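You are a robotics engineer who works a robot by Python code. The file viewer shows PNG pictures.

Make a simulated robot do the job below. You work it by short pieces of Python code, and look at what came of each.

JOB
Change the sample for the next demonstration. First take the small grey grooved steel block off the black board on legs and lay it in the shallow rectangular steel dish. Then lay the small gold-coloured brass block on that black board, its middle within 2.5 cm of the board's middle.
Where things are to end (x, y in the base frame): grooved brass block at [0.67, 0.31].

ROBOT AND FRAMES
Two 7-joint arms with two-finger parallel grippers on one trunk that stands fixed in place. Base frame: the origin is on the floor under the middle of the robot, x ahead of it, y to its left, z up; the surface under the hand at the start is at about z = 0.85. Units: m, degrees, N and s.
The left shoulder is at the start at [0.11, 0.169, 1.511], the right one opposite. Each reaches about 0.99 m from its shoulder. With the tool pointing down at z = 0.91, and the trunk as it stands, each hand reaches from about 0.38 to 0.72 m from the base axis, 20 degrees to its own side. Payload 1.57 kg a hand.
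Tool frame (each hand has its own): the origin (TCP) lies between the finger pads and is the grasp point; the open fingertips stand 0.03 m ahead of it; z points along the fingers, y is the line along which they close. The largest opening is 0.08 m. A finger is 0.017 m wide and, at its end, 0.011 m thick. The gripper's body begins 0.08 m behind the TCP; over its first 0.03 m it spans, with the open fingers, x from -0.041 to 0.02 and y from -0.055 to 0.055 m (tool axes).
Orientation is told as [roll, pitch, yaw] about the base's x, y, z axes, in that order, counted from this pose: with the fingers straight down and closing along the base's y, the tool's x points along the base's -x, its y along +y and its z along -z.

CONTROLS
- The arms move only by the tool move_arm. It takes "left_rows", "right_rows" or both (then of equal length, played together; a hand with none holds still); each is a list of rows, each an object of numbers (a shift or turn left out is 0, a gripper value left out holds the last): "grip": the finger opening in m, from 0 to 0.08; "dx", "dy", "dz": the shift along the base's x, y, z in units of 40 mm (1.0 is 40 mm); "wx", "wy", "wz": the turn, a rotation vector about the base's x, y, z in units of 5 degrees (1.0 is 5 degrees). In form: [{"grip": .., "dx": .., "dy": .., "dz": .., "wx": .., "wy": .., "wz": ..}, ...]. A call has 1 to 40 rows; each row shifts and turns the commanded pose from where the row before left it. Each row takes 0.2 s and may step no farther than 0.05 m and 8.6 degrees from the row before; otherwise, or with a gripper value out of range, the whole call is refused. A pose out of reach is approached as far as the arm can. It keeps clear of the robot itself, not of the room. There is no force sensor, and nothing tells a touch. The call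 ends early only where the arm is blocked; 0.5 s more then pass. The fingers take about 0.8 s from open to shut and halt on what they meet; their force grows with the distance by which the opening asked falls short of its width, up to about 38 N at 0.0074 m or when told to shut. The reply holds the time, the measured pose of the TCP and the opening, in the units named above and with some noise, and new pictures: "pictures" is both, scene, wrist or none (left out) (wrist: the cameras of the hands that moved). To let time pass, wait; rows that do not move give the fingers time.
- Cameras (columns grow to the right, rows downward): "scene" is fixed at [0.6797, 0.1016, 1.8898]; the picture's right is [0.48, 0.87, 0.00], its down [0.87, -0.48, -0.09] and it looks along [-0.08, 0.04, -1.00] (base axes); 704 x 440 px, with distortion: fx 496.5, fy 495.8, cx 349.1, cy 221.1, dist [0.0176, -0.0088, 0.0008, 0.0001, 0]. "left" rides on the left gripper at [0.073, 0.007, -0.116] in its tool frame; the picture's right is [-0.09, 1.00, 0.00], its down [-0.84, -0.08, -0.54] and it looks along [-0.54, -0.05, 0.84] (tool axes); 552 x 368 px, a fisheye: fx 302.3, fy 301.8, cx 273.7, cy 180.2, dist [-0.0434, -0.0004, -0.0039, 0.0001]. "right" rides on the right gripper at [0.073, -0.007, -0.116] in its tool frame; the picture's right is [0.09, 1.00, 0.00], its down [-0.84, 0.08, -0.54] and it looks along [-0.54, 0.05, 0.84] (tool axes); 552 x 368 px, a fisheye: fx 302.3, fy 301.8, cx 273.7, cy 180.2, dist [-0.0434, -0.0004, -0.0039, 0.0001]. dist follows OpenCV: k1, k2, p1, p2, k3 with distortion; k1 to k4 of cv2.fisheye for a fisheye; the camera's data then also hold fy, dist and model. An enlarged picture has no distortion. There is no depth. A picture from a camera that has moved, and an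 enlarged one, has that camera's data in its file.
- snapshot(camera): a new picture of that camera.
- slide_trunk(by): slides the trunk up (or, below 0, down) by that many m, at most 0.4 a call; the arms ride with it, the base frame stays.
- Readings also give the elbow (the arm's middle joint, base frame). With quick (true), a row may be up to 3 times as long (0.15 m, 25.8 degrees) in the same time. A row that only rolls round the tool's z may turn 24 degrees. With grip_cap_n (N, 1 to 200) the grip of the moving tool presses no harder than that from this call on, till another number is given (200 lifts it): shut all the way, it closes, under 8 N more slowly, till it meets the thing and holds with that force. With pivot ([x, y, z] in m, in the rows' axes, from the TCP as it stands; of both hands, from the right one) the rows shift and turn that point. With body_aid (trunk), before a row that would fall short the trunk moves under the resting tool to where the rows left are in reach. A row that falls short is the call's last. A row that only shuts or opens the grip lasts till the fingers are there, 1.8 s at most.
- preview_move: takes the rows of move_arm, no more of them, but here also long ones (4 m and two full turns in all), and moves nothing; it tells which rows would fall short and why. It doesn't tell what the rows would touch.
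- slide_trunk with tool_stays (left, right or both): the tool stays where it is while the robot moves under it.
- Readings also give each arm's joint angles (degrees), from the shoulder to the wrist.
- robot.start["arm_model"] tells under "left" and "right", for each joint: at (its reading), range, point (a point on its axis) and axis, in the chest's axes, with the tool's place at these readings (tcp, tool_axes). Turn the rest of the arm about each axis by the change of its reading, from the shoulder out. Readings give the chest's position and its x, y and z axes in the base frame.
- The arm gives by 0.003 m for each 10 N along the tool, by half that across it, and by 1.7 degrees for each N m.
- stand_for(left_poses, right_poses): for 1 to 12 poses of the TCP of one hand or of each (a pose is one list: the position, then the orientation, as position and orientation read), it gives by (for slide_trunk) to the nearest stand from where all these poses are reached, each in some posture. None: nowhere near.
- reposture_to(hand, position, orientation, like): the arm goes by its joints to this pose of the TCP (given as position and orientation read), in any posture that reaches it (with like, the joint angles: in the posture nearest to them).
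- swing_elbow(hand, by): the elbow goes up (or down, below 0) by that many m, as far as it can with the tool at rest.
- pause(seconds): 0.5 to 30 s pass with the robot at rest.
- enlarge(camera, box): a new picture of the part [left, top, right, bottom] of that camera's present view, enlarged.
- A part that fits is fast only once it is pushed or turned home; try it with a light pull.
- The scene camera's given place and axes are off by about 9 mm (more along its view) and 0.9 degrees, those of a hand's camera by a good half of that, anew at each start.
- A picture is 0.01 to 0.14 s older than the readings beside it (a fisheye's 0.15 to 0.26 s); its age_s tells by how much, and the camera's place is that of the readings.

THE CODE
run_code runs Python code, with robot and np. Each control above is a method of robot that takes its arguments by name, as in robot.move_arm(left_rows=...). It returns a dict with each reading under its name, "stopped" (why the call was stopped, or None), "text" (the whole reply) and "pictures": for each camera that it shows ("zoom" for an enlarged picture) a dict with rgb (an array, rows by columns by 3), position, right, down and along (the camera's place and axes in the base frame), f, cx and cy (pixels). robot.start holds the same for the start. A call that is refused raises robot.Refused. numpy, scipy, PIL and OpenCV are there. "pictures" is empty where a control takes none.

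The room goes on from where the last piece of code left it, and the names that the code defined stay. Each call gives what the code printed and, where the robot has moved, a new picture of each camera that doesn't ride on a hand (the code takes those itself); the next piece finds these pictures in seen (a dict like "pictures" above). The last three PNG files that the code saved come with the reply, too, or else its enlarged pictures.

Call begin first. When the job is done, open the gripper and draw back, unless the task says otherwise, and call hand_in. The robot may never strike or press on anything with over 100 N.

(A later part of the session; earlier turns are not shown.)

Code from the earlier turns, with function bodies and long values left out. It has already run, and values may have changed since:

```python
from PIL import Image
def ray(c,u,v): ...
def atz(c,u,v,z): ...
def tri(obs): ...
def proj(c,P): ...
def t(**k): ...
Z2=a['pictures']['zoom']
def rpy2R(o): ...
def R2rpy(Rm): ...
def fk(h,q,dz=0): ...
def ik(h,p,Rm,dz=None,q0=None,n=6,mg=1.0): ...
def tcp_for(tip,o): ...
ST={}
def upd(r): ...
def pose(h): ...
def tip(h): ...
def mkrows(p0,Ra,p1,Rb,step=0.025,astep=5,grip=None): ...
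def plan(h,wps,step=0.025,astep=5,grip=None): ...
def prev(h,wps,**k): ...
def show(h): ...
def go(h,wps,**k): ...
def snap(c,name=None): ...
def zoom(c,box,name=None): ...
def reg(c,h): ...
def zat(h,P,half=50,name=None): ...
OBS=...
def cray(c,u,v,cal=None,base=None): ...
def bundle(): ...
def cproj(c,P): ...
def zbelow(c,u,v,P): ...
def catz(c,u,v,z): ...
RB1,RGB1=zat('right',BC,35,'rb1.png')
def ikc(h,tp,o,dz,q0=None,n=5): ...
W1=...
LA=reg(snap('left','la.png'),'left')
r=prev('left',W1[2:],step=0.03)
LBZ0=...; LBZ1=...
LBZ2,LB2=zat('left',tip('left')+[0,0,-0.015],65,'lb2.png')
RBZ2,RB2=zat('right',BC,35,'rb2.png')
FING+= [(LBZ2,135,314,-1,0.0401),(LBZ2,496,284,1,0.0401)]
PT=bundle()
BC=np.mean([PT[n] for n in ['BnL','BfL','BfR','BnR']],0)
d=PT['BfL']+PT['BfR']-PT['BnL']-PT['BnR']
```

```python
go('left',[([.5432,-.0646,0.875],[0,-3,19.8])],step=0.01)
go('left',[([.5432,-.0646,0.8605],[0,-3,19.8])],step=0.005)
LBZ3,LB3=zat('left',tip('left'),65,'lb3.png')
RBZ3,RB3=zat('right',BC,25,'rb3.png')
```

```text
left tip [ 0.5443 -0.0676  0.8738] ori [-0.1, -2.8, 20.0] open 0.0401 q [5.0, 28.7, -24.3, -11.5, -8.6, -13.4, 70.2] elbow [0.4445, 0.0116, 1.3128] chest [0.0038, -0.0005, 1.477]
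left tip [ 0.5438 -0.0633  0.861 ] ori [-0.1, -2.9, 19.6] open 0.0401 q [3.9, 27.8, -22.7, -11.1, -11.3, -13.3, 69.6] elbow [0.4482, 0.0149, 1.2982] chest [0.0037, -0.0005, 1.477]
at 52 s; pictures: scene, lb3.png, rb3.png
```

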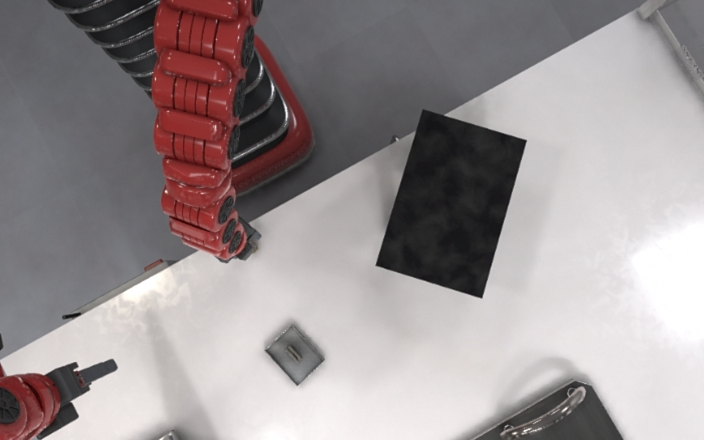

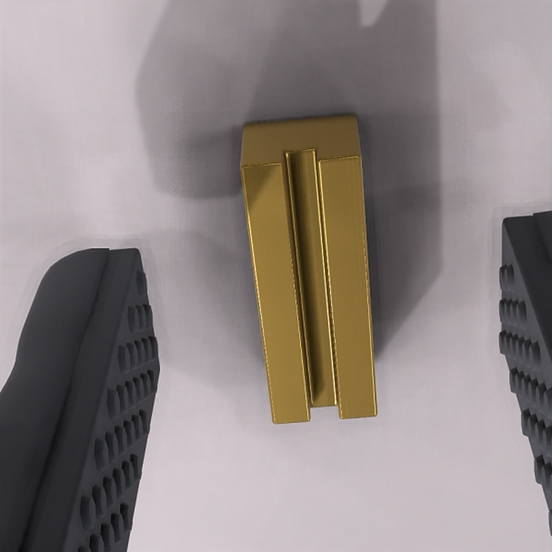

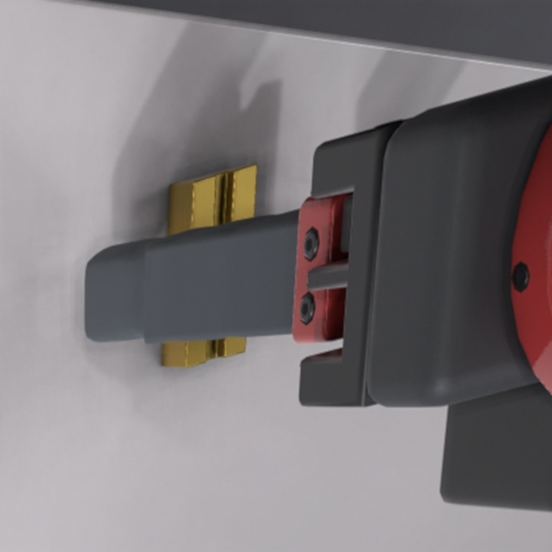

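```python
r=upd(robot.move_arm(left_rows=[{'dx':0.005,'dy':-0.033,'dz':-0.02},{}]));show('left')
r=upd(robot.move_arm(left_rows=[{'grip':0.0}],grip_cap_n=20));show('left')
r=upd(robot.pause(seconds=0.6));show('left')
BTIP=tip('left').copy();BORI=list(ST['left_orientation'])
B1,_=zat('left',tip('left'),60,'b1.png')
r=upd(robot.move_arm(left_rows=[{'dz':0.12}]*2+[{'dz':0.25}]*2));show('left')
B2,_=zat('left',tip('left'),60,'b2.png')
W2=[([.55,-.065,0.95],[0,-3,20]),([.61,-0.04,1.055],[0,-3,15]),([.66,.12,1.06],[0,-3,15]),([.671,.312,1.05],[0,-3,20]),([.671,.312,1.012],[0,-3,20])]
prev('left',W2,step=0.025);
```

```text
left tip [ 0.5429 -0.0639  0.8614] ori [-0.1, -2.9, 19.6] open 0.0401 q [3.7, 27.7, -22.7, -11.1, -11.5, -13.3, 69.7] elbow [0.4486, 0.0146, 1.2976] chest [0.0037, -0.0005, 1.477]
left tip [ 0.5432 -0.0641  0.8614] ori [0.2, -2.9, 19.5] open 0.0126 q [3.5, 27.7, -22.5, -11.0, -11.7, -13.4, 69.8] elbow [0.4451, 0.0137, 1.2998] chest [0.0036, -0.0005, 1.477]
left tip [ 0.5432 -0.0643  0.8614] ori [0.2, -2.9, 19.6] open 0.0125 q [3.4, 27.7, -22.5, -11.0, -11.8, -13.4, 69.9] elbow [0.449, 0.0114, 1.2992] chest [0.0037, -0.0005, 1.477]
left tip [ 0.543  -0.0641  0.8894] ori [0.2, -2.9, 19.6] open 0.0125 q [6.8, 29.9, -26.5, -12.2, -4.5, -13.3, 69.1] elbow [0.4461, 0.0119, 1.3261] chest [0.0037, -0.0005, 1.477]
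every row is in reach
at 55 s; pictures: scene, b1.png, b2.png
```

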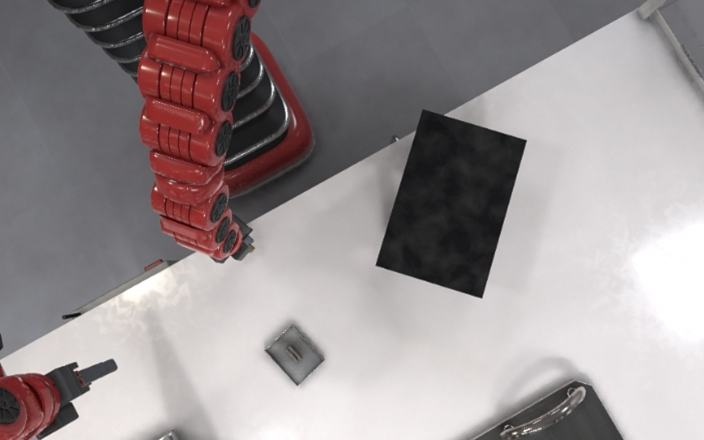

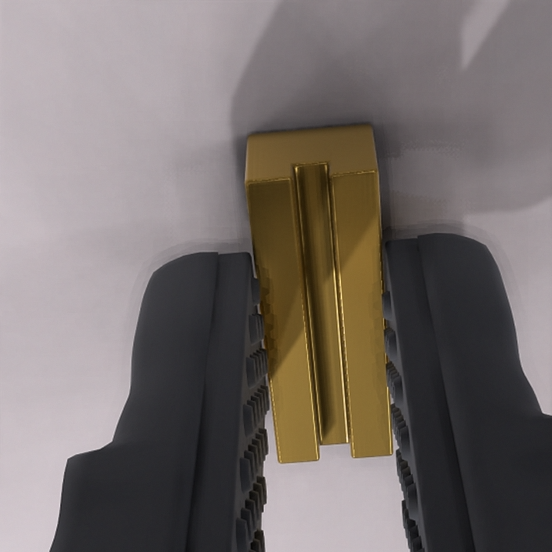

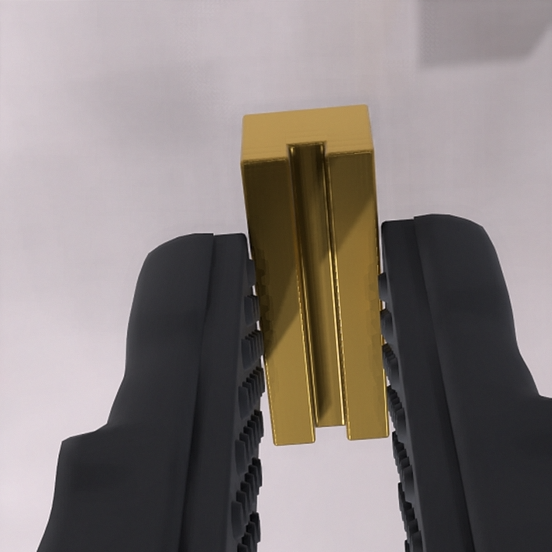

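```python
go('left',W2[:2],step=0.02)
if tip('left')[2]>1.04 and ST['left_opening']>0.01:
    r=prev('left',W2[2:],step=0.02)
    if 'every row' in r['text']:
        go('left',W2[2:4],step=0.02)
LC=reg(snap('left','lc.png'),'left')
B3,_=zat('left',tip('left'),60,'b3.png')
```

```text
left tip [ 0.6095 -0.0408  1.0557] ori [0.1, -3.1, 15.3] open 0.0125 q [27.6, 35.3, -36.6, -5.7, 13.1, -23.6, 56.3] elbow [0.4586, 0.0664, 1.4238] chest [0.0049, -0.0014, 1.4765]
every row is in reach
left tip [0.6725 0.3128 1.0507] ori [0.0, -2.9, 19.5] open 0.0125 q [55.0, 30.2, -27.5, -2.2, -0.4, -26.2, 19.6] elbow [0.4703, 0.3082, 1.3963] chest [0.0051, -0.0011, 1.4853]
at 63 s; pictures: scene, lc.png, b3.png
```

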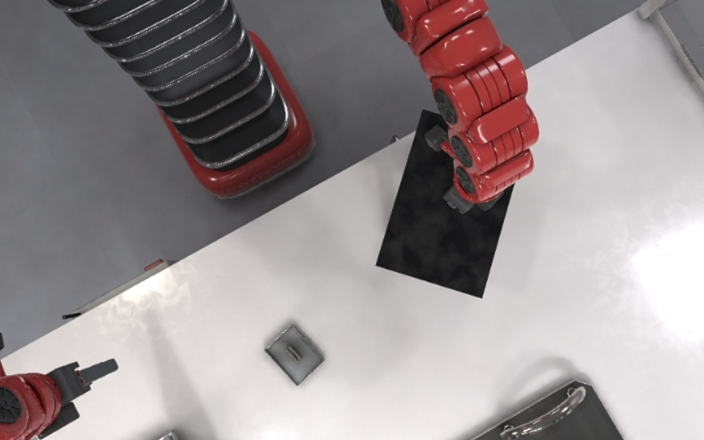

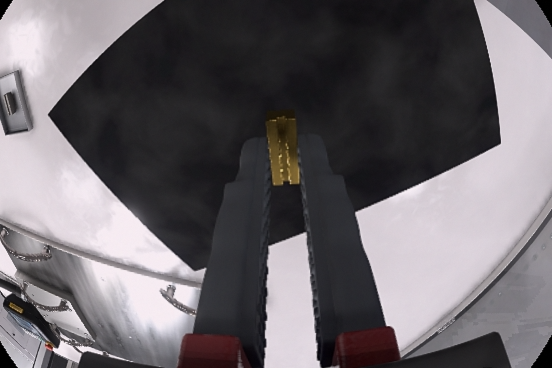

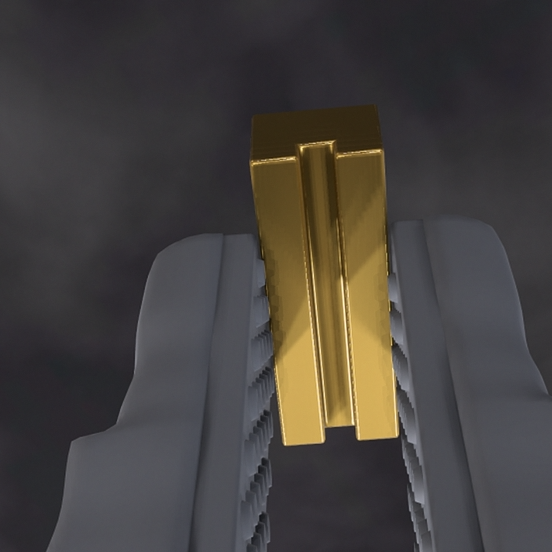

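```python
go('left',[([.6712,.312,1.028],[0.1,-2.9,19.6])],step=0.008)
go('left',[([.6712,.312,1.018],[0.1,-2.9,19.6])],step=0.004)
for i in range(4):
    z0=tip('left')[2]
    r=upd(robot.move_arm(left_rows=[{'dz':-0.04},{}]));show('left')
    if tip('left')[2]<1.0145 and z0-tip('left')[2]<0.0006: break
B4,_=zat('left',tip('left'),60,'b4.png')
RB4,_=zat('right',tip('left'),25,'rb4.png')
```

```text
left tip [0.6708 0.3125 1.026 ] ori [0.0, -2.8, 19.5] open 0.0125 q [52.9, 29.6, -26.1, -2.9, -1.9, -24.9, 19.3] elbow [0.4711, 0.3062, 1.3829] chest [0.0039, 0.0006, 1.4863]
left tip [0.6706 0.3124 1.0189] ori [-0.1, -2.8, 20.0] open 0.0125 q [51.3, 29.2, -25.0, -2.9, -2.8, -24.7, 19.4] elbow [0.475, 0.3044, 1.3782] chest [0.0039, 0.0006, 1.4863]
left tip [0.6715 0.3108 1.0169] ori [-0.1, -2.8, 20.0] open 0.0125 q [51.5, 29.3, -25.3, -3.1, -2.7, -24.5, 19.6] elbow [0.4754, 0.3029, 1.3786] chest [0.0039, 0.0005, 1.4863]
left tip [0.6714 0.3118 1.0161] ori [-0.1, -2.8, 20.0] open 0.0125 q [51.1, 29.2, -24.9, -3.0, -3.0, -24.5, 19.4] elbow [0.4769, 0.3046, 1.3778] chest [0.004, 0.0006, 1.4863]
left tip [0.6703 0.3123 1.0142] ori [-0.1, -2.8, 20.0] open 0.0125 q [50.9, 29.1, -24.7, -3.0, -3.1, -24.4, 19.3] elbow [0.4774, 0.3037, 1.3709] chest [0.0039, 0.0005, 1.4863]
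left tip [0.6703 0.3123 1.014 ] ori [0.1, -2.9, 20.0] open 0.0125 q [50.7, 29.1, -24.6, -3.0, -3.2, -24.4, 19.3] elbow [0.4742, 0.3029, 1.3743] chest [0.0034, 0.0004, 1.4863]
at 67 s; pictures: scene, b4.png, rb4.png
```

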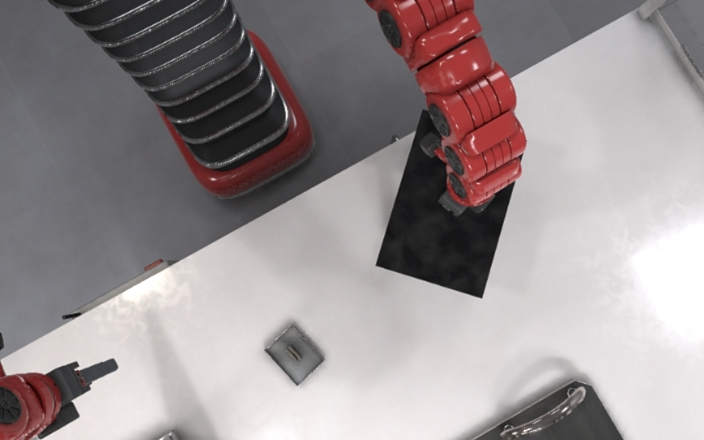

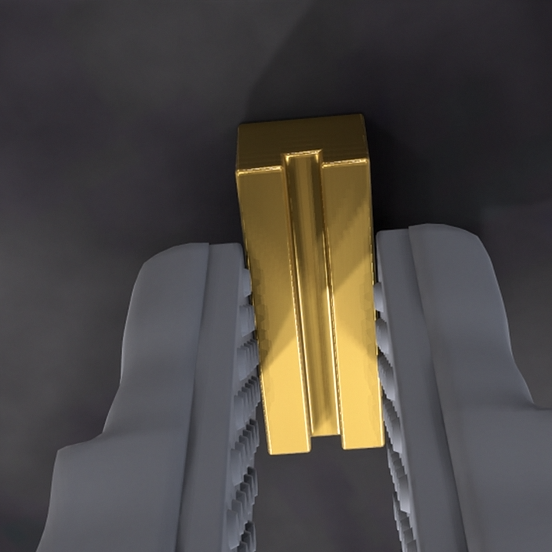

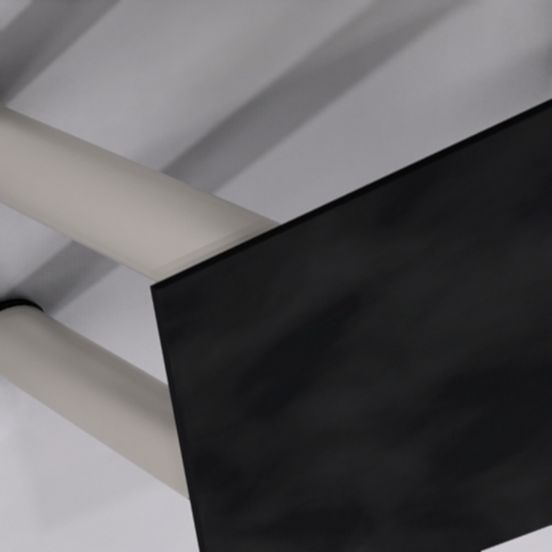

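```python
r=upd(robot.move_arm(left_rows=[{'grip':0.02},{'grip':0.036},{}]));show('left')
B5,_=zat('left',tip('left'),60,'b5.png')
t_=tip('left')
go('left',[(t_+[0,0,0.025],[0,-3,20])],step=0.007)
go('left',[(t_+[0,0,0.08],[0,-3,20])],step=0.02)
LD=reg(snap('left','ld.png'),'left')
for wps in [[([.66,.42,1.18],[0,-2,10]),([.60,.50,1.22],[0,0,10])],[([.66,.42,1.18],[0,-2,10]),([.62,.50,1.2],[0,-3,10])]]:
    r=prev('left',wps)
    if 'every row' in r['text']:
        go('left',wps,step=0.03,grip=0.08);break
```

```text
left tip [0.6702 0.3113 1.0119] ori [-0.1, -2.9, 19.9] open 0.0355 q [51.0, 29.1, -24.8, -3.1, -3.1, -24.3, 19.4] elbow [0.4771, 0.3035, 1.3731] chest [0.0039, 0.0005, 1.4863]
left tip [0.671  0.3125 1.0364] ori [0.1, -3.2, 20.0] open 0.0355 q [54.5, 30.3, -27.5, -2.9, -0.6, -25.2, 20.6] elbow [0.4687, 0.3064, 1.3899] chest [0.0054, -0.0003, 1.4817]
left tip [0.6697 0.3114 1.0921] ori [0.0, -3.2, 20.1] open 0.0355 q [59.8, 31.7, -30.8, -0.7, 3.3, -28.8, 21.7] elbow [0.4587, 0.3095, 1.4167] chest [0.0047, 0.0003, 1.4768]
every row is in reach
left tip [0.6006 0.4996 1.2203] ori [-0.2, 0.1, 9.8] open 0.0796 q [63.5, 33.5, -19.3, 3.9, 7.3, -37.9, -12.7] elbow [0.4181, 0.424, 1.4827] chest [0.0048, 0.0008, 1.4767]
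at 74 s; pictures: scene, b5.png, ld.png
```

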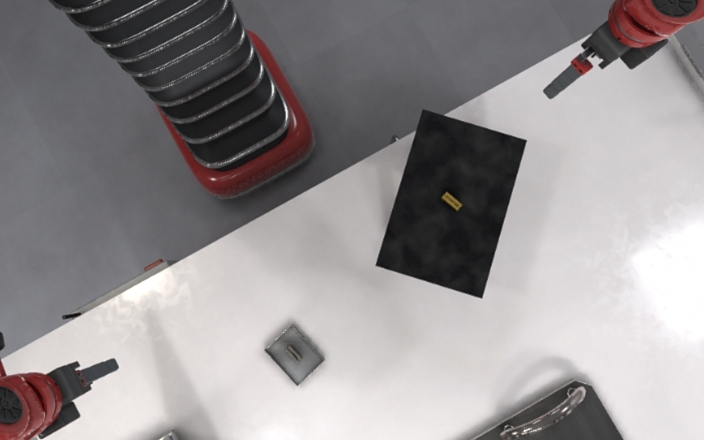

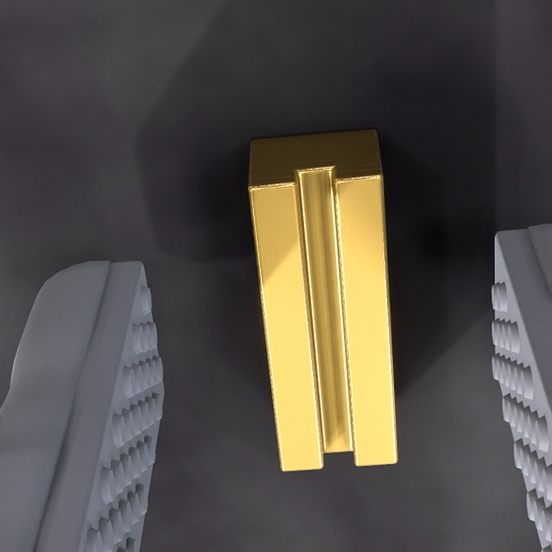

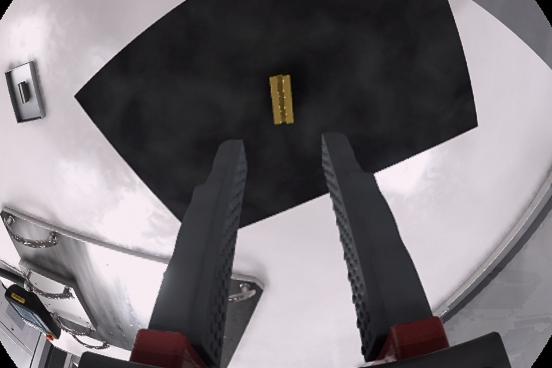

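```python
r=upd(robot.move_arm(right_rows=[{'grip':0.08},{}]));r=upd(robot.pause(seconds=2))
F1=reg(zoom('scene',[360,90,560,310],'f1.png'),'scene');F2=reg(zoom('scene',[250,310,340,400],'f2.png'),'scene')
im=F1['rgb'].astype(int);m=(im[...,0]>110)&(im[...,0]-im[...,2]>50)&(im[...,1]>80)
ys,xs=np.nonzero(m);print(len(xs),xs.mean(),ys.mean())
b=catz(F1,xs.mean(),ys.mean(),1.018)
cs=np.array([catz(F1,*uv,1.008) for uv in [(278,38),(486,100),(397,419),(183,353)]]);print(b,cs.mean(0),np.linalg.norm((b-cs.mean(0))[:2]))
```

```text
447 335.91498881431767 222.78299776286354
[0.67041541 0.31014689 1.018     ] [0.67244633 0.3119079  1.008     ] 0.002688077206379953
at 77 s; pictures: scene, f1.png, f2.png
```

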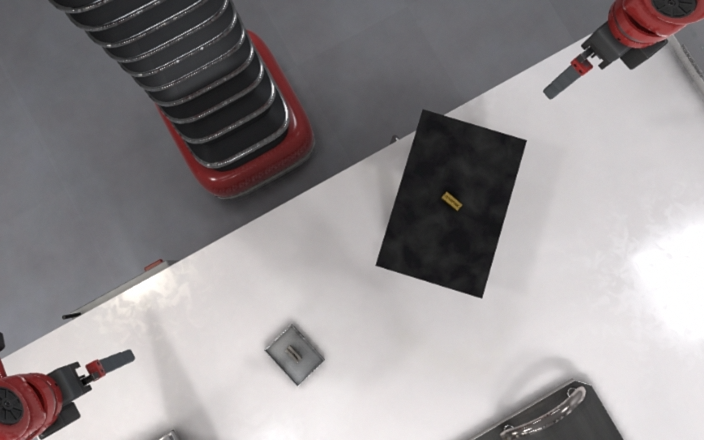

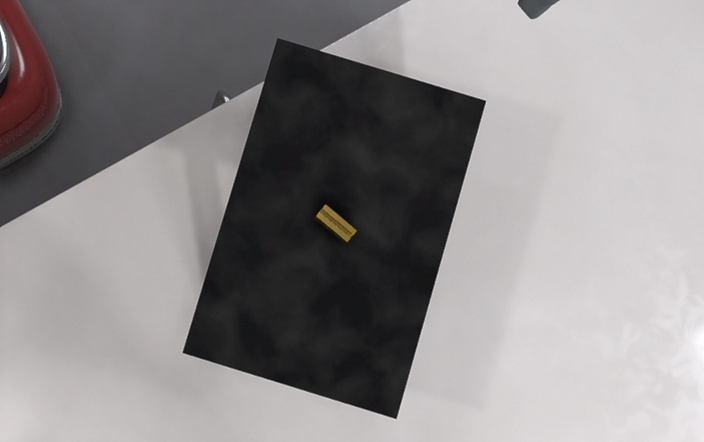

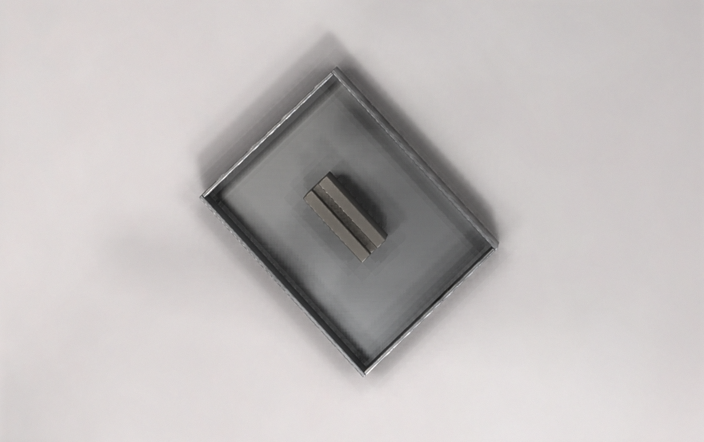

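Request:
hand_in()

```text
Handed in.
```

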